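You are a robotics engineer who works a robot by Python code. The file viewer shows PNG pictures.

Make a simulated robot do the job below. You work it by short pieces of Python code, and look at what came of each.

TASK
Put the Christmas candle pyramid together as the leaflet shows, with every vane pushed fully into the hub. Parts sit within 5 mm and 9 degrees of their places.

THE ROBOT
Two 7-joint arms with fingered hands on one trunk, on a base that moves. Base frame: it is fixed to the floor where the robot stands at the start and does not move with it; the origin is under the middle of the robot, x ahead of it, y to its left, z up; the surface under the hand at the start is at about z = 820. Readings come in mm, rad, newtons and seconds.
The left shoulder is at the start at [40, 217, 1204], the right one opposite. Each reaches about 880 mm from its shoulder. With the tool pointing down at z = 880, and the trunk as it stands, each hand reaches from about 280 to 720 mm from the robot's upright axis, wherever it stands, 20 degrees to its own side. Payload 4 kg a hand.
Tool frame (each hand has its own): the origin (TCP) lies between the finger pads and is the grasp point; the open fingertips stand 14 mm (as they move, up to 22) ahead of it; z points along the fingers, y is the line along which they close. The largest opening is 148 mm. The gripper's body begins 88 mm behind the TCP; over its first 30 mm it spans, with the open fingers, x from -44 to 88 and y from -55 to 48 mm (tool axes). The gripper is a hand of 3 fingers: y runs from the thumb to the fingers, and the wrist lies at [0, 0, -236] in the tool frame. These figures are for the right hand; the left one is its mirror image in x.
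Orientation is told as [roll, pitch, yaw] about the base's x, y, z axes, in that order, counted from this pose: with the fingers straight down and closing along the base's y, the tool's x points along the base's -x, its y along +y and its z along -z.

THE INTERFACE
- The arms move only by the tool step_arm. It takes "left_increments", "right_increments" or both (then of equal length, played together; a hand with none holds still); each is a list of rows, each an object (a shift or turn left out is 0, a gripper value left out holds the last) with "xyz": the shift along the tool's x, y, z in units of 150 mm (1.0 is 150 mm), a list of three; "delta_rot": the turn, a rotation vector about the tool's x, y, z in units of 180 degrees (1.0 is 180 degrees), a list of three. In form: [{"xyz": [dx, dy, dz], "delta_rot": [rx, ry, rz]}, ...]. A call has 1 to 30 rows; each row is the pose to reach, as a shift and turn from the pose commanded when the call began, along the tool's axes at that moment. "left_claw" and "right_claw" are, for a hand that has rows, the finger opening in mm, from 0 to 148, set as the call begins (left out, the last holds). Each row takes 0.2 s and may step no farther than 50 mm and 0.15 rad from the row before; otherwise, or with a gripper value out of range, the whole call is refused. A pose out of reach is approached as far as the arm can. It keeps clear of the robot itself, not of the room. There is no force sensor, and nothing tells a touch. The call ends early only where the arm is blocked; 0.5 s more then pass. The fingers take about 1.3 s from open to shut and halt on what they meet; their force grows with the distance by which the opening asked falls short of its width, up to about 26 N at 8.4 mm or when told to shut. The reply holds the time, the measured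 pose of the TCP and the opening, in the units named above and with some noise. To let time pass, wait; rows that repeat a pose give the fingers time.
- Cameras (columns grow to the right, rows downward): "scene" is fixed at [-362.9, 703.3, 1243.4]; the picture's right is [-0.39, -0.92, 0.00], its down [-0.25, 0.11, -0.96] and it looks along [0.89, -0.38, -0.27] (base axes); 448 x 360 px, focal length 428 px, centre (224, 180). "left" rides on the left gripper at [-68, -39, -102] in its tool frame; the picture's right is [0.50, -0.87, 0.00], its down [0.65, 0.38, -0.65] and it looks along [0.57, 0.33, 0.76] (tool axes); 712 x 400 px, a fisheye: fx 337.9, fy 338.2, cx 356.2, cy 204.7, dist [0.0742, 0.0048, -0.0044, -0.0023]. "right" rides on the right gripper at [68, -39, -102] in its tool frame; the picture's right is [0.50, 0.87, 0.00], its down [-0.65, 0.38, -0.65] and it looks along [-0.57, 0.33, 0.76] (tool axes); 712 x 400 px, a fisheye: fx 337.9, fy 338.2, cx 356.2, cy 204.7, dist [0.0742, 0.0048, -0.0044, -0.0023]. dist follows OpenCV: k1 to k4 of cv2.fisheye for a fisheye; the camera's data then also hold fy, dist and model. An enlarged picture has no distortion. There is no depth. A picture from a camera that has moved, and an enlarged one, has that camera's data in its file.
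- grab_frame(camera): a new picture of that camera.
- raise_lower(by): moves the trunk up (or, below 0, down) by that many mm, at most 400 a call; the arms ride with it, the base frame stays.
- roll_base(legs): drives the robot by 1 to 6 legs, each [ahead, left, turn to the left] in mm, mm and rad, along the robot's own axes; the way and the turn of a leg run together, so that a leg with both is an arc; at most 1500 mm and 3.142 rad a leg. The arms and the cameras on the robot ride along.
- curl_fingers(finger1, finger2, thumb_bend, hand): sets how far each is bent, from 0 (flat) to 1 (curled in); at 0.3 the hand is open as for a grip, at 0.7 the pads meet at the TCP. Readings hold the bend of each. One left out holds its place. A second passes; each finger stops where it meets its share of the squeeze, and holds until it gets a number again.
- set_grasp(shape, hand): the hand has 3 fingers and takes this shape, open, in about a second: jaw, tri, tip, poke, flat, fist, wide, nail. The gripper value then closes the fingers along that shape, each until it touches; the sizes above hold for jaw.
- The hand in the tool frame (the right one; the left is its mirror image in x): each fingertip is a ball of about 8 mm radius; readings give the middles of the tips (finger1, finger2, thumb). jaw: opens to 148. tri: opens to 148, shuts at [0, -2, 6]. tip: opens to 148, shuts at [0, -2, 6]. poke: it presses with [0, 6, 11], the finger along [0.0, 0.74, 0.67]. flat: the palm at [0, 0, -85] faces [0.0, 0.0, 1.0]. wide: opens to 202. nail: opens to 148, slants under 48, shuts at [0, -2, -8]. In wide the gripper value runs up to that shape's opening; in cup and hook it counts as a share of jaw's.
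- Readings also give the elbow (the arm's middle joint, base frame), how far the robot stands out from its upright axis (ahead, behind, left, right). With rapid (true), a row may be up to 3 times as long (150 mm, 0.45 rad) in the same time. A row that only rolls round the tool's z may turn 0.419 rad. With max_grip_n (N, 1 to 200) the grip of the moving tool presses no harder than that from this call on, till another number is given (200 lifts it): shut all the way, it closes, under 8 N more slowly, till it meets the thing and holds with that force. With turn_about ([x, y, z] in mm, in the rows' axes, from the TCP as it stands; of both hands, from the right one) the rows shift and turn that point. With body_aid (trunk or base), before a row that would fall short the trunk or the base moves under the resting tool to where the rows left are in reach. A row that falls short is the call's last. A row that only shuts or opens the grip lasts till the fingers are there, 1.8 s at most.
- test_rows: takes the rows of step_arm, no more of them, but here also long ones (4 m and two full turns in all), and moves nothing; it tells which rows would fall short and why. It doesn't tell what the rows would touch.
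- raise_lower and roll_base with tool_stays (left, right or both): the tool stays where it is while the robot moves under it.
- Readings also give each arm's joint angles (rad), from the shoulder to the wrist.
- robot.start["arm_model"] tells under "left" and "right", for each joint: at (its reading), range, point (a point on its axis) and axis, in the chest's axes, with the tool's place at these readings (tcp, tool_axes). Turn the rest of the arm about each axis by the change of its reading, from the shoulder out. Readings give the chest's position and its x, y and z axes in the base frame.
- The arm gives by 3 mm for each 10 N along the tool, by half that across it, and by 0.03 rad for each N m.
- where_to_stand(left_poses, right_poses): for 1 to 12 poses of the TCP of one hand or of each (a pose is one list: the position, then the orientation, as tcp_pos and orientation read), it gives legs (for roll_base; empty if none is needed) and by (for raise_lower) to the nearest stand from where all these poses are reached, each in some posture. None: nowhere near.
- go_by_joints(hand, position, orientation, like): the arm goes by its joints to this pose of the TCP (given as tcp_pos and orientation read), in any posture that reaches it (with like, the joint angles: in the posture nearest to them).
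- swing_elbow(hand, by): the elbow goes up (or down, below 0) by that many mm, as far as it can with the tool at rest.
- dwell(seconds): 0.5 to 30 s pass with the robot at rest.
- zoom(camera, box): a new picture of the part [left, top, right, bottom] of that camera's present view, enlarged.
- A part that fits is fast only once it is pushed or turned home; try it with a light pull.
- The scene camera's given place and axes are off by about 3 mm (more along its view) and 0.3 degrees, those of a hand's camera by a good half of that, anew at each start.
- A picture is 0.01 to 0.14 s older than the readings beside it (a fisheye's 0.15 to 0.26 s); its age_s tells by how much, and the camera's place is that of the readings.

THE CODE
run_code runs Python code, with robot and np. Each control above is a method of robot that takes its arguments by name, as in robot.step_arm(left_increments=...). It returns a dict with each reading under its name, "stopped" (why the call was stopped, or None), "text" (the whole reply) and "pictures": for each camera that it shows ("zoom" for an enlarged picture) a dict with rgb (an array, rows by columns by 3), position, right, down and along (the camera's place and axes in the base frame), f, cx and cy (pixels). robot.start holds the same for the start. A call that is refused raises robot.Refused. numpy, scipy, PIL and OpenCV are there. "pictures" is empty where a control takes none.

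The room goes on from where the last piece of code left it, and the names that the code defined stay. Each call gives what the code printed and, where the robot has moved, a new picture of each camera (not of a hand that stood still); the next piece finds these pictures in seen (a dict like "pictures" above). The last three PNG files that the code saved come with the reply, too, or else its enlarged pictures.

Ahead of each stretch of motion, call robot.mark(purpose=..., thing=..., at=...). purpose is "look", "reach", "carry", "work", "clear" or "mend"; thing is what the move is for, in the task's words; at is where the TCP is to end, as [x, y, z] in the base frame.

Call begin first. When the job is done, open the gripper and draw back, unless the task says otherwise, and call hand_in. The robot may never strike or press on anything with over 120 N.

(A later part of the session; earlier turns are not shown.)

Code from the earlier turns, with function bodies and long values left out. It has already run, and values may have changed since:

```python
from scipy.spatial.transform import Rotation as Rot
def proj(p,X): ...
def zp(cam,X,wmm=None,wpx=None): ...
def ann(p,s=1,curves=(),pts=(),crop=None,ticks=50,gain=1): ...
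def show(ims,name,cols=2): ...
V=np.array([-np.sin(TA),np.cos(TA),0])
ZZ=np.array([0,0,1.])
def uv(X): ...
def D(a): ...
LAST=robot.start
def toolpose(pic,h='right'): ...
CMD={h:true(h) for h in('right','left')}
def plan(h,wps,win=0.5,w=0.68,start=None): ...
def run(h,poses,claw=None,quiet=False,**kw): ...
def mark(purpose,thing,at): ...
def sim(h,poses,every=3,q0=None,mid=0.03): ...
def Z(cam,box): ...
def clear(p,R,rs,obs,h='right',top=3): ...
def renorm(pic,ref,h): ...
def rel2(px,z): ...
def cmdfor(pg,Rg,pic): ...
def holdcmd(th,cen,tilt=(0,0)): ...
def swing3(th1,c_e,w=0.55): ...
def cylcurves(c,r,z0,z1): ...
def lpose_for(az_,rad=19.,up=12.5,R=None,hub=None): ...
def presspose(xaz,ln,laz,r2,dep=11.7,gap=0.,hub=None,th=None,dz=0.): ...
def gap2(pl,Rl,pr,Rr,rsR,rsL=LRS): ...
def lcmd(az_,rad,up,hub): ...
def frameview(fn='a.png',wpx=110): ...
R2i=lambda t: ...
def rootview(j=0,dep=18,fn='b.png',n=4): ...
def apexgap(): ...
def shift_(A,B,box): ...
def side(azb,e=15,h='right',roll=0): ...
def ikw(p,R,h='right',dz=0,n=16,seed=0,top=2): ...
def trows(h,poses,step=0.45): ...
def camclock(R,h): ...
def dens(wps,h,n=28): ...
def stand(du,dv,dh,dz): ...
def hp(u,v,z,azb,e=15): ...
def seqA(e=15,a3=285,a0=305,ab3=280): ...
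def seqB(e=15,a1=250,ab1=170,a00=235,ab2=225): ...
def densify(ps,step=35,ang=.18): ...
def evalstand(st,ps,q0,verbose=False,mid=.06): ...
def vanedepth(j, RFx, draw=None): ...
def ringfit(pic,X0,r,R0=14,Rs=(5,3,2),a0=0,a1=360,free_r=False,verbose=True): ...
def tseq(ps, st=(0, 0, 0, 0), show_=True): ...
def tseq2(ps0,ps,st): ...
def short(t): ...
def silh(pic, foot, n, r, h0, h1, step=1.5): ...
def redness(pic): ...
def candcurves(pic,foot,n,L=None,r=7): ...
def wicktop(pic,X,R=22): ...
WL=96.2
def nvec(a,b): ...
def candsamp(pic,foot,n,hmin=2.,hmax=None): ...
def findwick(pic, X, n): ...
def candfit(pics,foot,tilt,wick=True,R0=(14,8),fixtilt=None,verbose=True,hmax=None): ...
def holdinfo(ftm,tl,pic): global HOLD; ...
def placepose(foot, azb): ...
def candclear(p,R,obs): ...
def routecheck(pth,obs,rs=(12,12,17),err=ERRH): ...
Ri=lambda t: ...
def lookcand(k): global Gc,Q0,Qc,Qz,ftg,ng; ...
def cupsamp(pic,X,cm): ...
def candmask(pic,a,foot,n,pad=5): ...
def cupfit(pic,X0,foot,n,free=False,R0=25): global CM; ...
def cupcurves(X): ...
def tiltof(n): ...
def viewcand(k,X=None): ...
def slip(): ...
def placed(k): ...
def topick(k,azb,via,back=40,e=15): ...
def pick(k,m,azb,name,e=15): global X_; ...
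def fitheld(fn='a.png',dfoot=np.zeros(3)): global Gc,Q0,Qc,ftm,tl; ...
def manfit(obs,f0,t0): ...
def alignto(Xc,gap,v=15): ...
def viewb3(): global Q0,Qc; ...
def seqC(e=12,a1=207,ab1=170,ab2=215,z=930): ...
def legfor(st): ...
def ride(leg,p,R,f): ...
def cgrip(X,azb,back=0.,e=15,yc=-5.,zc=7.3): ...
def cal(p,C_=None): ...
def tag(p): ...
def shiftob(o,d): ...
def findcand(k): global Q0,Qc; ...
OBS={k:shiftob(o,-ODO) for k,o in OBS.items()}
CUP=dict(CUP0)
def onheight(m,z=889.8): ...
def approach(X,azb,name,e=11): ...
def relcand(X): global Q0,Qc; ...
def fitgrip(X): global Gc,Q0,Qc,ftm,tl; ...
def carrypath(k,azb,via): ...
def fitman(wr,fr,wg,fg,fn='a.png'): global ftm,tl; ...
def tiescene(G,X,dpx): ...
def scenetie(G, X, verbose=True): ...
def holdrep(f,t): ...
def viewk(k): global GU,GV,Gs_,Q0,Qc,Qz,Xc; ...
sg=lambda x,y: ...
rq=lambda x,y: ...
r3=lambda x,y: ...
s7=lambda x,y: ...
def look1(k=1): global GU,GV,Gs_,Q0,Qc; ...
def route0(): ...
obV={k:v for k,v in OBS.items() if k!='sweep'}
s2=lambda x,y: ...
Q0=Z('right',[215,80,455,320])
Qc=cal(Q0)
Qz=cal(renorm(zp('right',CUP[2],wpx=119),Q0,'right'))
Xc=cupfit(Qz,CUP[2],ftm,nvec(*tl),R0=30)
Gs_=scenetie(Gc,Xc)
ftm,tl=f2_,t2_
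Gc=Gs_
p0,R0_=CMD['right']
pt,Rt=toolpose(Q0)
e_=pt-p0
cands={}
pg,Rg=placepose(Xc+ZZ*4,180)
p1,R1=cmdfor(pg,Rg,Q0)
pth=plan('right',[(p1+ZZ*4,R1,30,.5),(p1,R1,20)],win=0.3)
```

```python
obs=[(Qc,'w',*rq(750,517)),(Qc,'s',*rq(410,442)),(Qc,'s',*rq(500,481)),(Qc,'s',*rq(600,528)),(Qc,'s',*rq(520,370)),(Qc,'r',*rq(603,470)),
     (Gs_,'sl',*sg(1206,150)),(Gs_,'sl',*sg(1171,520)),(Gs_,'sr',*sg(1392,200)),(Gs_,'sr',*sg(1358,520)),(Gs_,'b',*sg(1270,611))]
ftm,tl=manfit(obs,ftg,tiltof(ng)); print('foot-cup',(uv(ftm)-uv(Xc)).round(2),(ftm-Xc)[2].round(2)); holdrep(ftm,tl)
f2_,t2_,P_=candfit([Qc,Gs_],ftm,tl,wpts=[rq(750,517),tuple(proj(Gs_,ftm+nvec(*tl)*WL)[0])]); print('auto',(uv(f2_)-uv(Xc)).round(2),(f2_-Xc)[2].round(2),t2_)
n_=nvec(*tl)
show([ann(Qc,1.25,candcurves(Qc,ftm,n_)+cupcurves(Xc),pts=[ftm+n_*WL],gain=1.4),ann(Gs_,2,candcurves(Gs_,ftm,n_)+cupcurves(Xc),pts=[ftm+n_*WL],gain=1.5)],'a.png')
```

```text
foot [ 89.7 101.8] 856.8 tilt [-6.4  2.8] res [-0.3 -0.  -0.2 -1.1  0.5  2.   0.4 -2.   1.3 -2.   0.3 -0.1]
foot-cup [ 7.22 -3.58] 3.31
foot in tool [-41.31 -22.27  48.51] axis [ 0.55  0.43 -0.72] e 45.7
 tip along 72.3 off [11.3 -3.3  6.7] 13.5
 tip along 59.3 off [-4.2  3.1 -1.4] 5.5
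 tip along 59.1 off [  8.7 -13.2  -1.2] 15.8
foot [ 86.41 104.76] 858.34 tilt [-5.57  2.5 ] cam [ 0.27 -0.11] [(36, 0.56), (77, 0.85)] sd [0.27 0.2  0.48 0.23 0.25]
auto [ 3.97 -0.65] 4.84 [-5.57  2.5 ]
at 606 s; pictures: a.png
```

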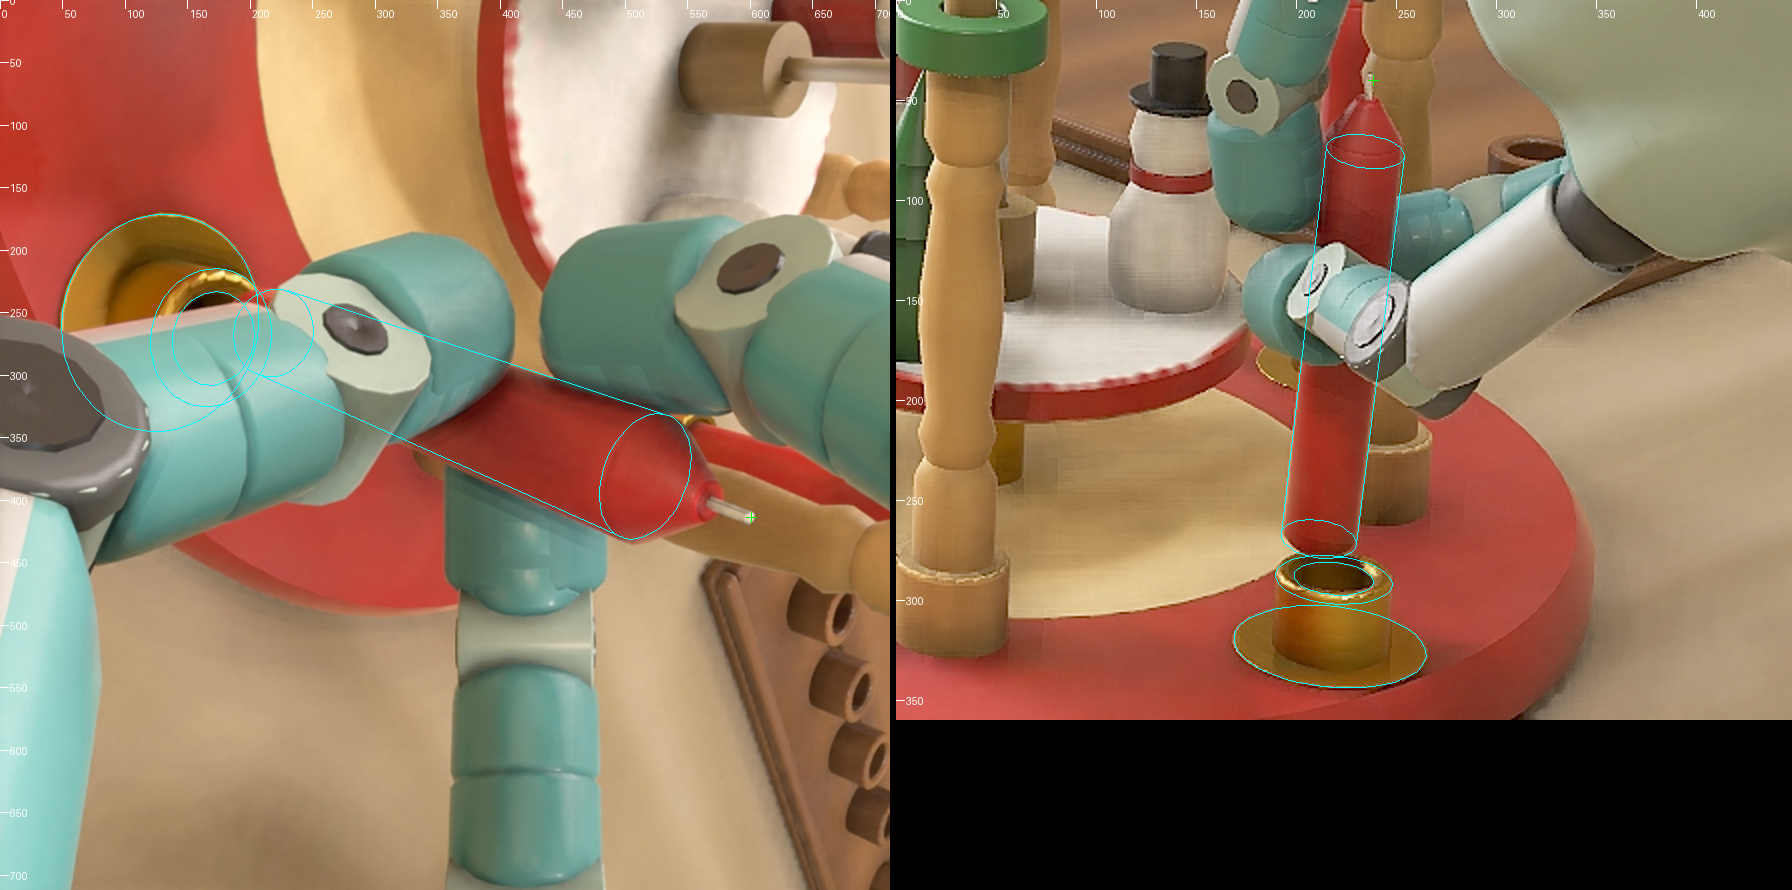

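```python
show([ann(Qc,2.2,[],crop=(170,200,620,450),gain=1.6),ann(Gs_,3.4,[],crop=(160,20,290,310),gain=1.8)],'a.png')
```

```text
at 606 s; pictures: a.png
```

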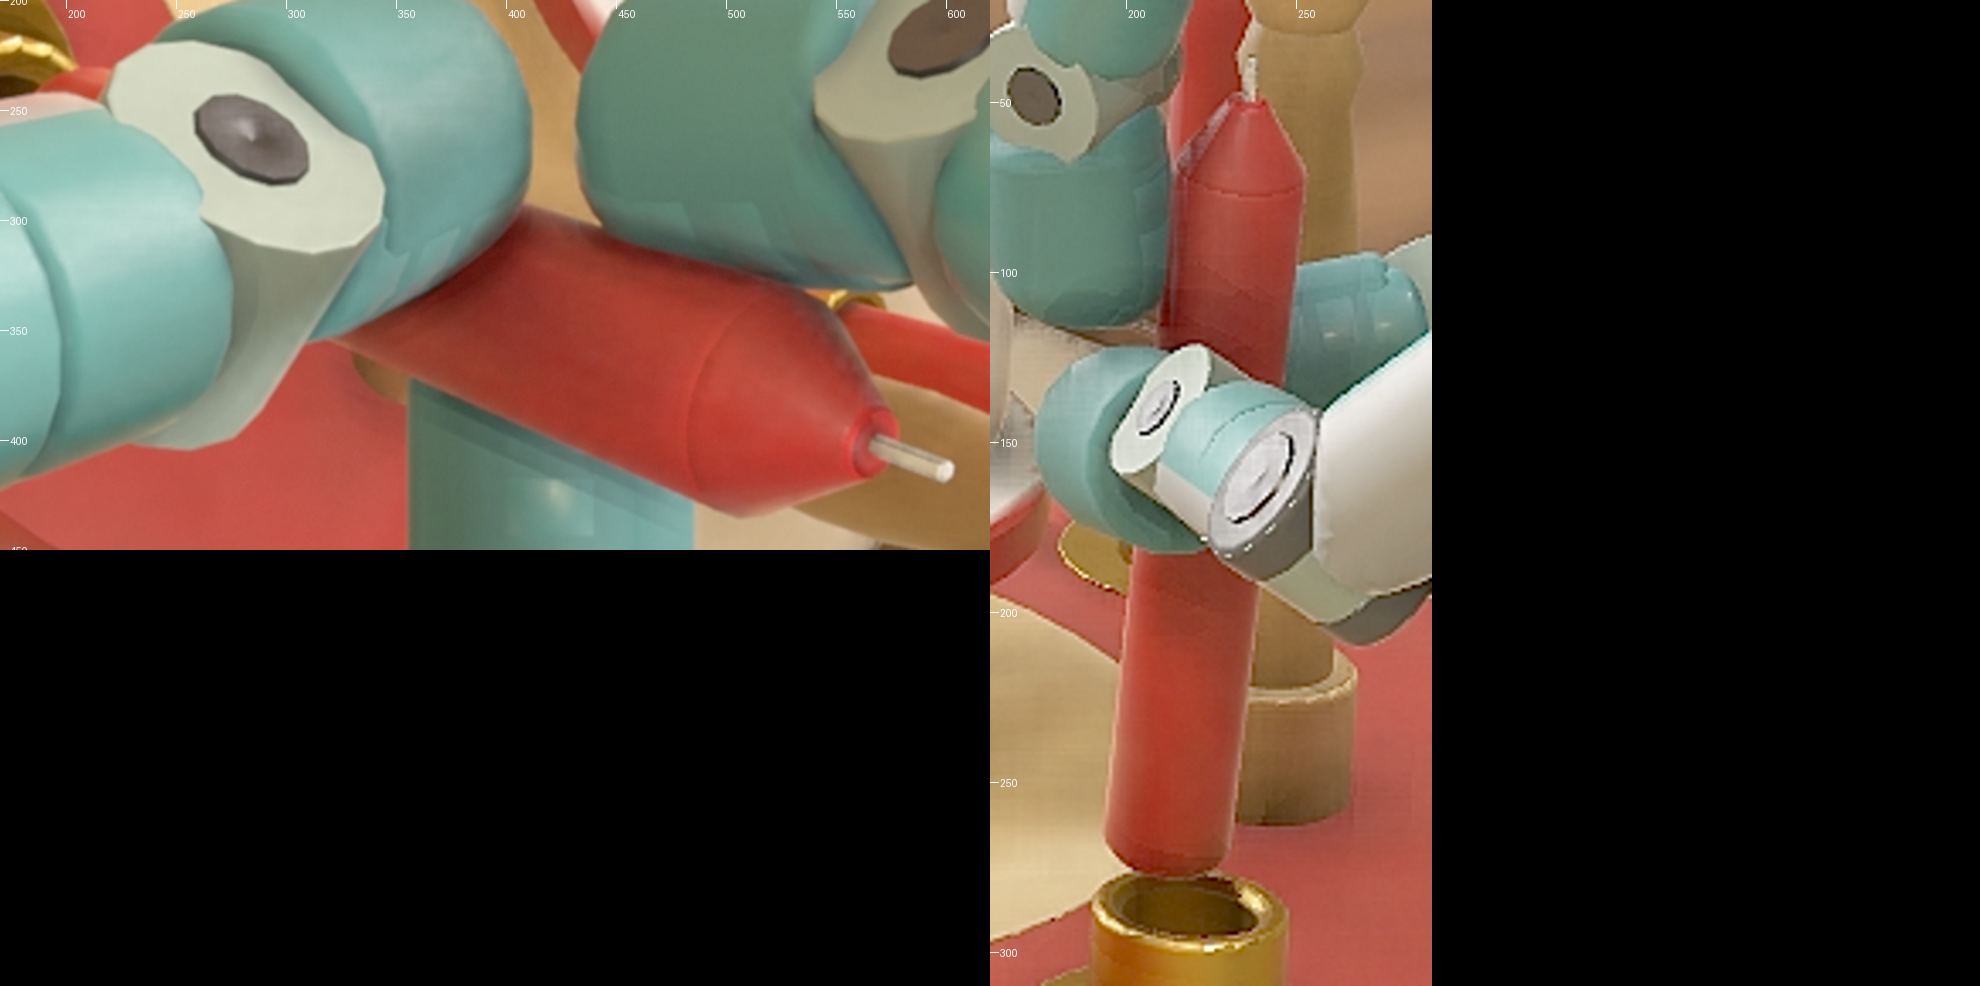

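```python
a_=lambda x,y:(x/2.2+170,y/2.2+200); b_=lambda x,y:((x-990)/3.4+160,y/3.4+20)
obs=[(Qc,'w',*a_(945,470)),(Qc,'s',*a_(335,343)),(Qc,'s',*a_(500,420)),(Qc,'s',*a_(690,501)),(Qc,'s',*a_(535,206)),(Qc,'s',*a_(590,225)),(Qc,'s',*a_(105,68)),(Qc,'f',*a_(55,80)),(Qc,'r',*a_(686,440)),(Qc,'r',*a_(715,345)),
     (Gs_,'w',*b_(1252,59)),(Gs_,'sl',*b_(1134,570)),(Gs_,'sl',*b_(1107,820)),(Gs_,'sr',*b_(1304,200)),(Gs_,'sr',*b_(1288,360)),(Gs_,'sr',*b_(1258,600)),(Gs_,'sr',*b_(1234,820)),(Gs_,'b',*b_(1170,877)),(Gs_,'r',*b_(1245,197))]
ftm,tl=manfit(obs,f2_,t2_); print('foot-cup',(uv(ftm)-uv(Xc)).round(2),(ftm-Xc)[2].round(2)); holdrep(ftm,tl)
f2_,t2_,P_=candfit([Qc,Gs_],ftm,tl,wpts=[a_(945,470),b_(1252,59)]); print('auto',(uv(f2_)-uv(Xc)).round(2),(f2_-Xc)[2].round(2),t2_)
n_=nvec(*tl)
show([ann(Qc,2.2,candcurves(Qc,ftm,n_),pts=[ftm+n_*WL],crop=(170,200,620,450),gain=1.6),ann(Gs_,3.4,candcurves(Gs_,ftm,n_),pts=[ftm+n_*WL],crop=(160,20,290,310),gain=1.8)],'a.png')
```

```text
foot [ 86.5 104.9] 858.9 tilt [-5.4  2.2] res [ 6.4  1.5  0.6  2.8  2.1  0.6  1.3 -0.2  0.4  0.4  1.5  3.1 -0.3 -0.1  0.1 -2.4 -0.9 -2.1 -1.3 -0.5  5.1]
foot-cup [ 4.07 -0.5 ] 5.37
foot in tool [-39.58 -24.83  44.76] axis [ 0.56  0.44 -0.7 ] e 44.7
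 tip along 69.9 off [10.7 -0.8  7.9] 13.3
 tip along 56.8 off [-4.8  5.8 -0.1] 7.5
 tip along 56.4 off [  8.3 -10.4   0. ] 13.3
foot [ 86.39 104.62] 858.02 tilt [-5.34  2.37] cam [0.34 0.22] [(42, 0.77), (81, 1.01)] sd [0.26 0.2  0.48 0.23 0.25]
auto [ 3.95 -0.79] 4.52 [-5.34  2.37]
at 606 s; pictures: a.png
```

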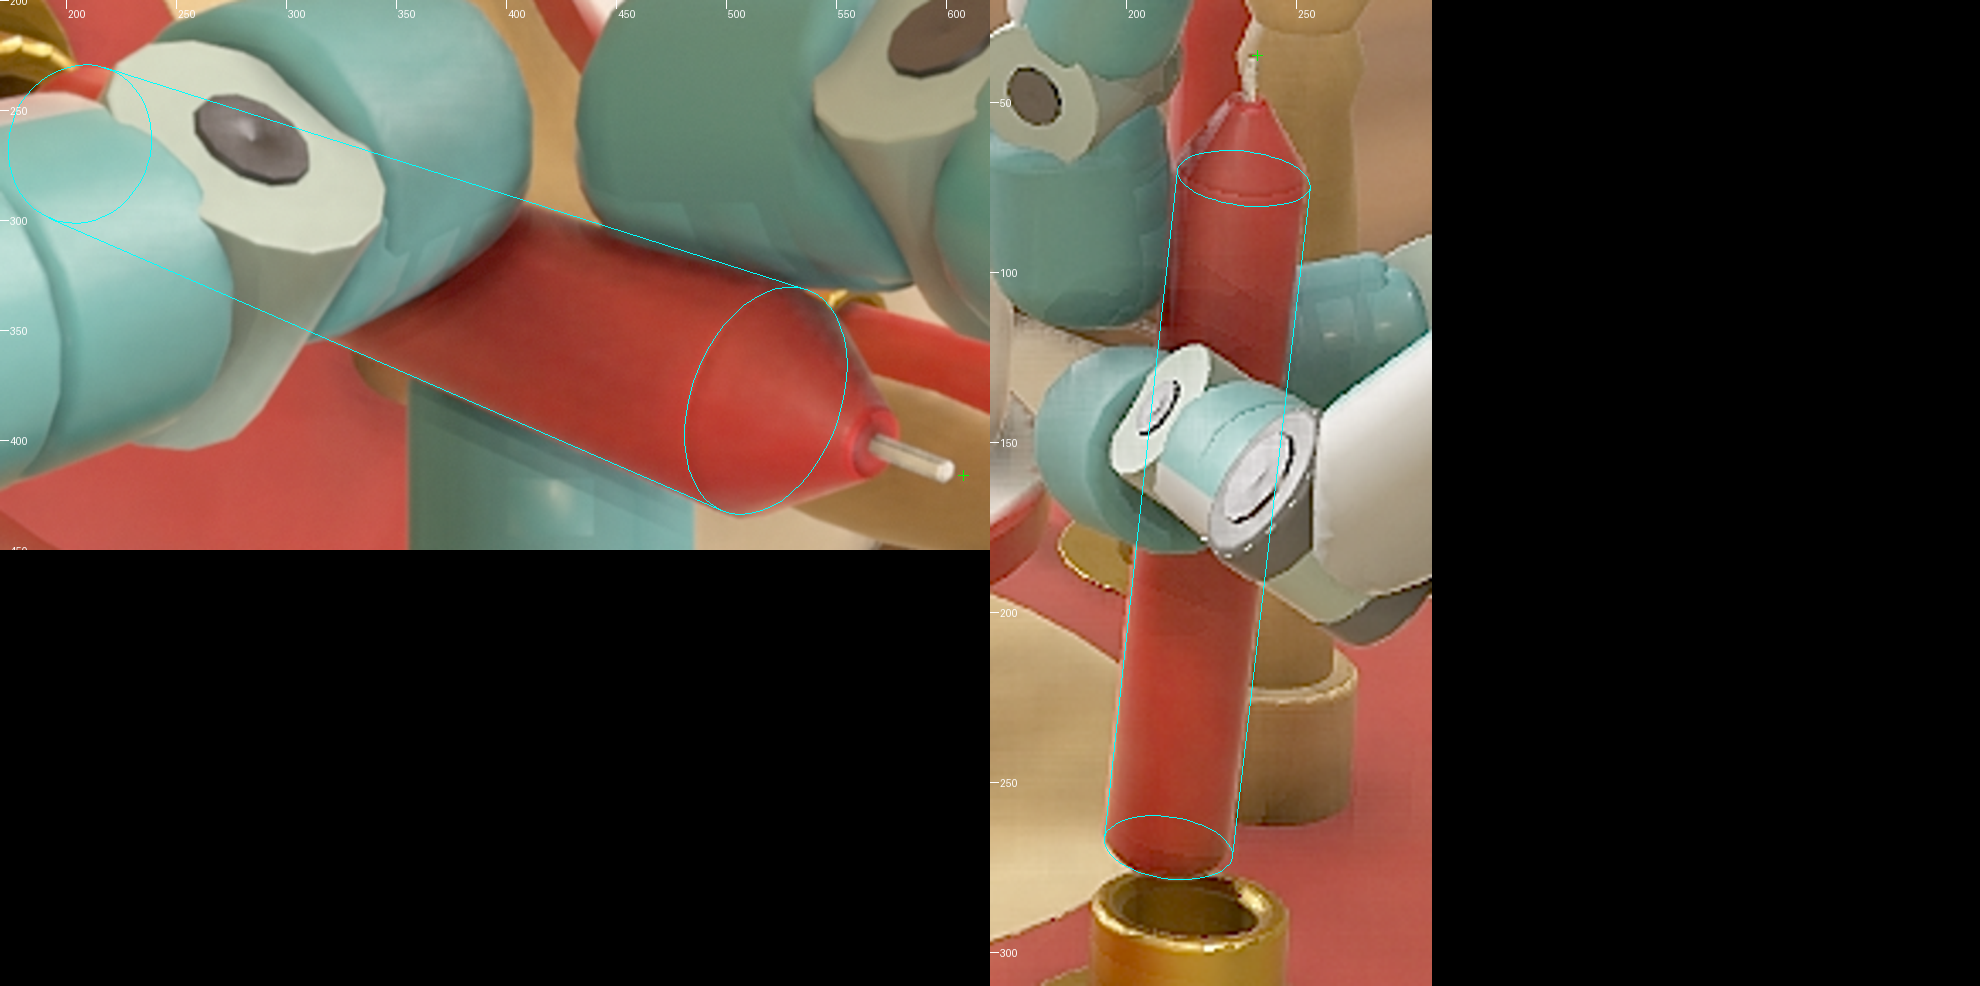

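```python
ftm=(ftm+f2_)/2; tl=(tl+t2_)/2; holdinfo(ftm,tl,Q0)
pth,e_=alignto(Xc,1.8); p1,R1=pth[-1]
routecheck(pth,obV,rs=(13,15,10),err=e_); c_=min(clear(p+e_,R,(13,15,10),OBS)[0][0] for p,R in pth); t_=trows('right',pth+[(p1-ZZ*18,R1)]); print(c_,t_)
def look2():
    global Q0,Qc,Qz,Gs_,Xc
    lookcand(2); Q0=Z('right',[215,80,455,320]); Qc=cal(Q0); Qz=cal(renorm(zp('right',CUP[2],wpx=119),Q0,'right')); Xc=cupfit(Qz,CUP[2],ftg,ng,R0=30); Gs_=scenetie(Gc,Xc)
    print('model foot - cup',(uv(ftg)-uv(Xc)).round(2),(ftg-Xc)[2].round(2),'tilt',tiltof(ng).round(1))
    show([ann(Qc,2.2,candcurves(Qc,ftg,ng)+cupcurves(Xc),pts=[ftg+ng*WL],crop=(170,200,620,450),gain=1.6),ann(Gs_,3.4,candcurves(Gs_,ftg,ng),pts=[ftg+ng*WL],crop=(160,20,290,310),gain=1.8)],'a.png')
    show([ann(Qz,1.25,cupcurves(Xc),gain=1.3)],'b.png')
if c_>5 and 'every row' in t_:
    run('right',pth); look2()
```

```text
5 rows; hand [(22.8, 'V2', 'body', 3), (37.0, 'xarm130', 'f1m', 3), (37.6, 'post2', 'f1d', 3), (41.1, 'ten2', 'f1m', 3)] candle (-0.2, 'b2', 4)
5.7 every row is in reach
t=607.1 right uv=[ 82.29 108.92] z=919.9 err=[ 0.44 -4.81  0.78] rot=[ 0.09 -0.29 -0.2 ] w=14.0 bend=[0.7, 0.66, 0.67] q=[1.154, 0.668, -1.464, 2.142, 2.693, 2.375, -1.326] elbow=[  -6. -165.],1086.0 chest=1206.6 stopped=None
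cup shift [-1.24 -0.47] [(42, 0.2), (12, 0.5), (11, 0.3), (5, 0.5)] {}
scene tie px [-2.61 -1.71] n 71 med 0.48
model foot - cup [ 0.91 -0.79] 1.52 tilt [-0.2 -0.1]
at 607 s; pictures: scene, right, a.png, b.png
```

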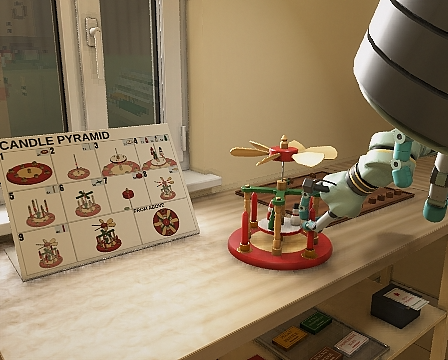

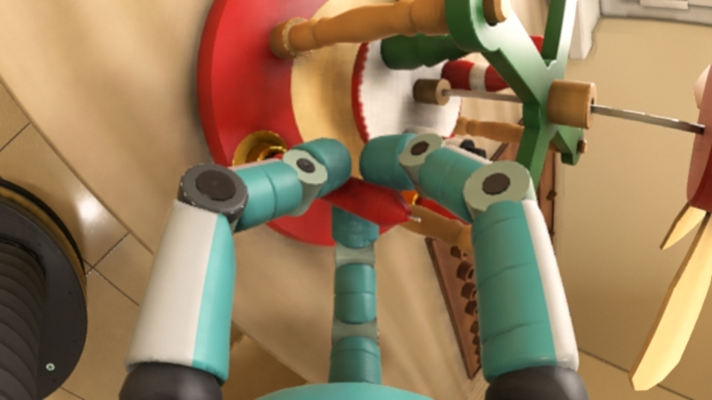

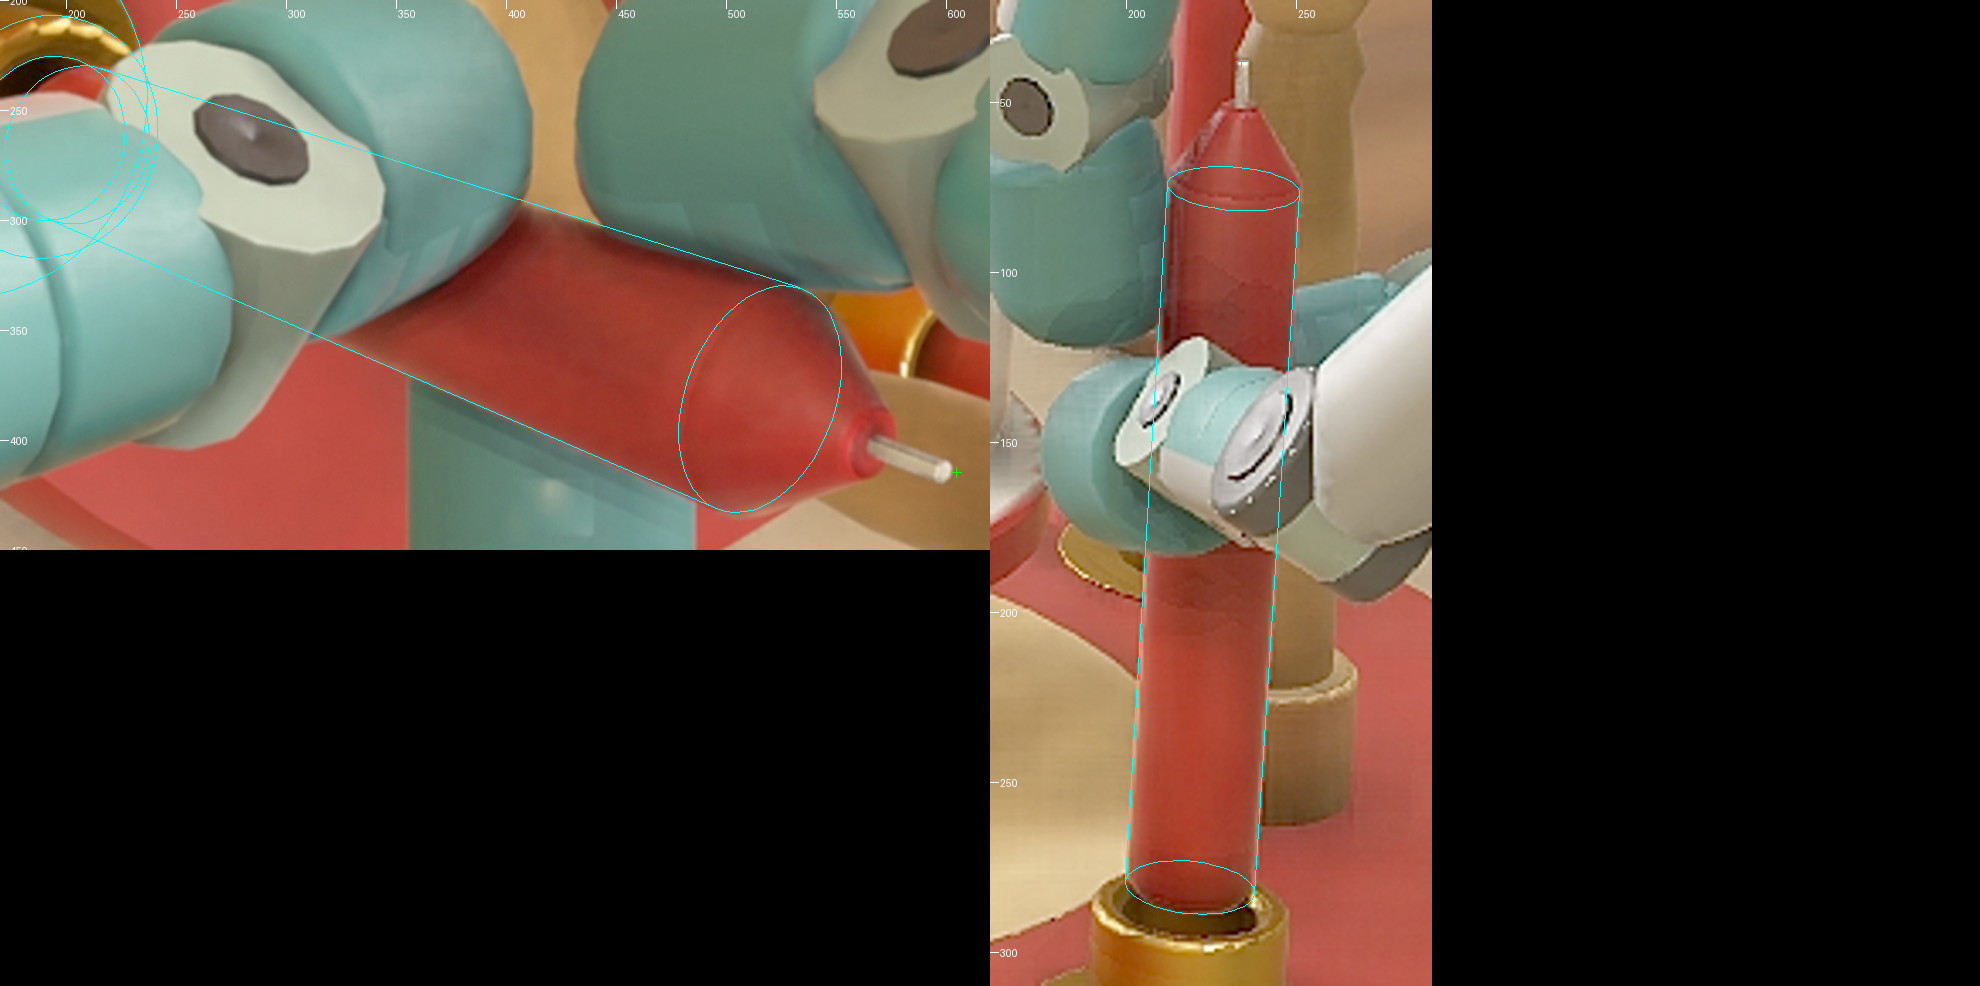

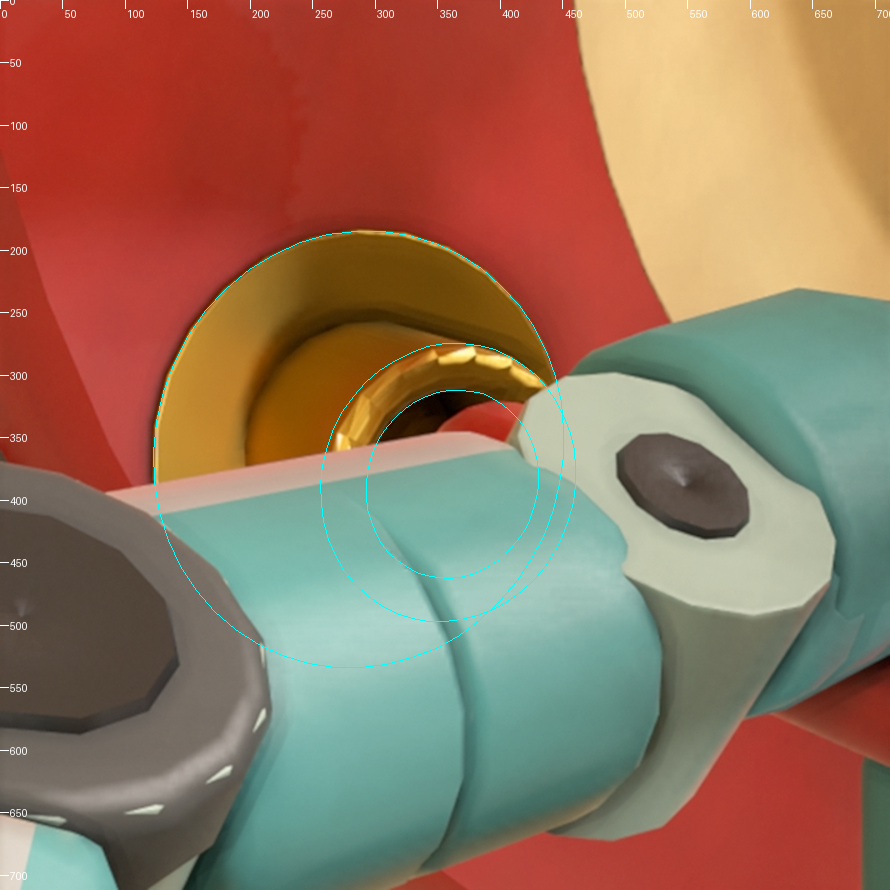

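```python
d=Xc-ftg; d[2]=0; p0,R0_=CMD['right']
pth=plan('right',[(p0+d*.9-ZZ*1.5,R0_,8),(p0+d*.9-ZZ*9,R0_,12)],win=0.3)
run('right',pth); look2()
```

```text
t=608.8 right uv=[ 83.03 111.2 ] z=912.1 err=[ 1.56 -2.91  1.96] rot=[ 0.18 -0.35 -0.17] w=14.0 bend=[0.7, 0.67, 0.67] q=[1.086, 0.658, -1.41, 2.126, 2.634, 2.382, -1.375] elbow=[ -12. -165.],1068.7 chest=1208.0 stopped=None
cup shift [ 1.77 -0.19] [(35, 0.5), (12, 1.1)] {}
scene tie px [3.96 0.85] n 67 med 0.48
model foot - cup [-0.19  1.01] -6.22 tilt [-0.3 -0.1]
at 609 s; pictures: scene, right, a.png, b.png
```

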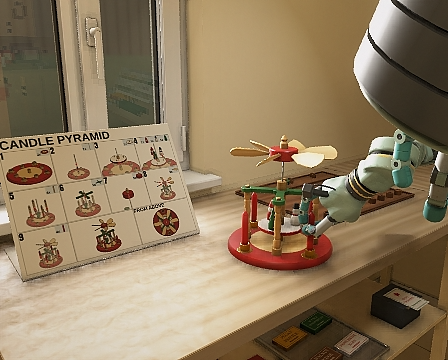

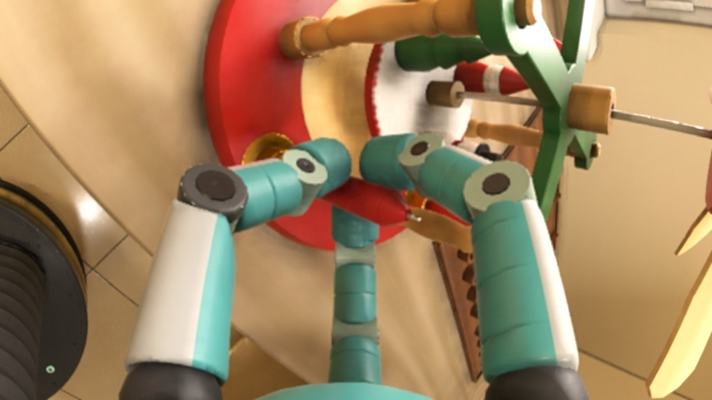

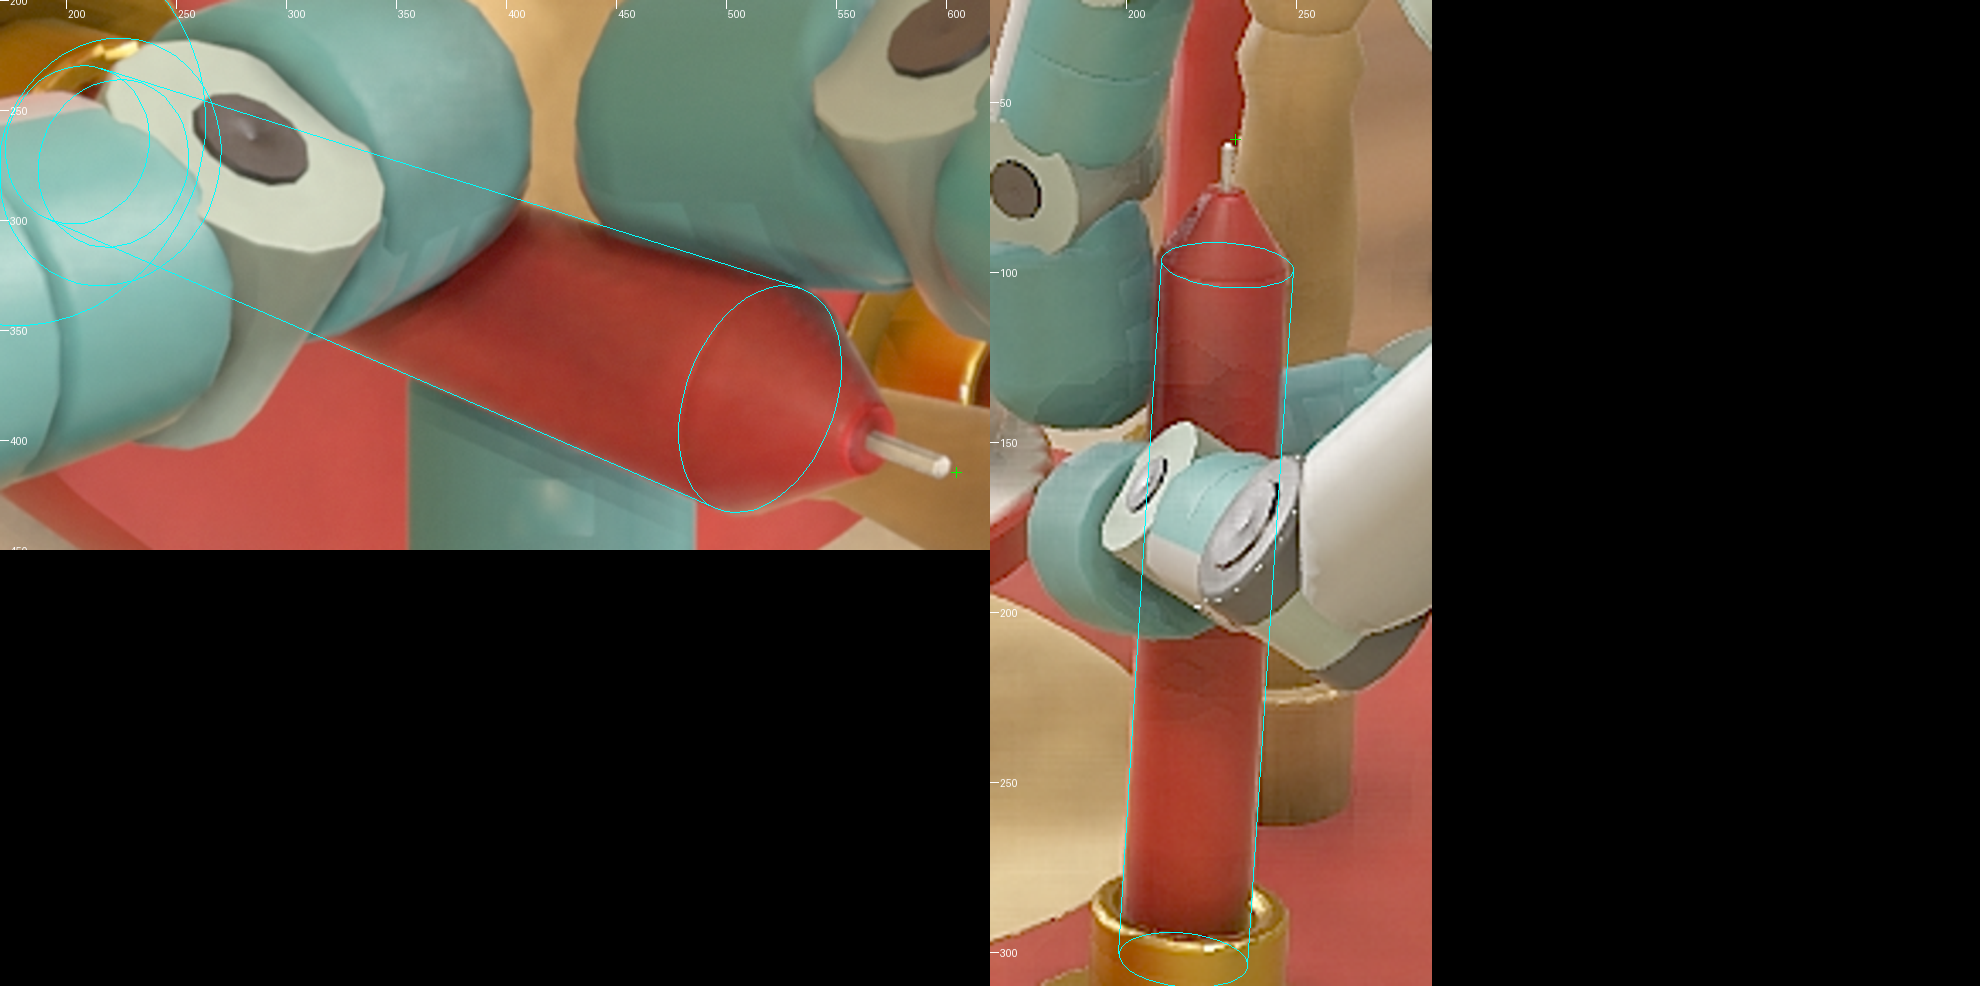

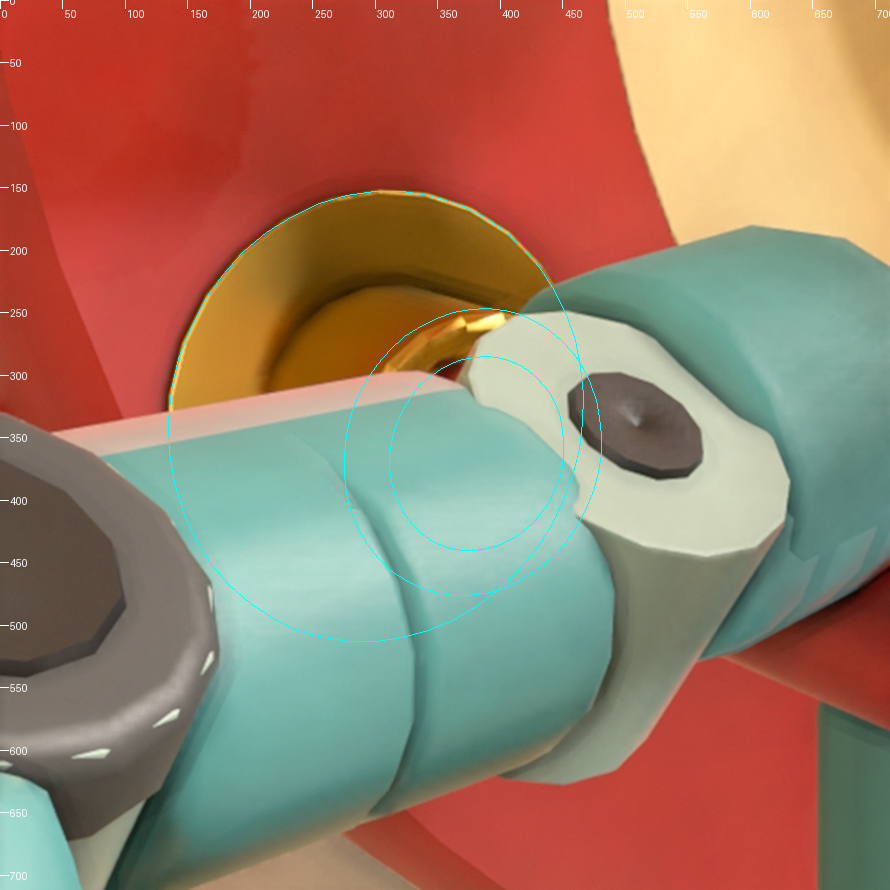

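```python
p0,R0_=CMD['right']
mark('work','last candle pushed down in its holder',p0-ZZ*9.2)
run('right',plan('right',[(p0-ZZ*9.2-V*.4,R0_,10)],win=0.3)); look2(); print(toolpose(Q0)[0]-CMD['right'][0])
```

```text
t=610.2 right uv=[ 82.65 110.82] z=903.1 err=[ 1.19 -2.99  2.18] rot=[ 0.21 -0.31 -0.19] w=14.2 bend=[0.69, 0.67, 0.67] q=[1.063, 0.654, -1.407, 2.114, 2.627, 2.361, -1.365] elbow=[ -15. -166.],1062.1 chest=1208.0 stopped=None
cup shift [0.46 0.14] [(34, 0.3), (12, 0.6), (3, 1.2)] {}
scene tie px [ 1.89 -0.61] n 62 med 0.42
model foot - cup [0.42 0.47] -14.47 tilt [-0.2 -0.2]
[ 1.18 -2.91  3.06]
at 610 s; pictures: scene, right, a.png, b.png
```

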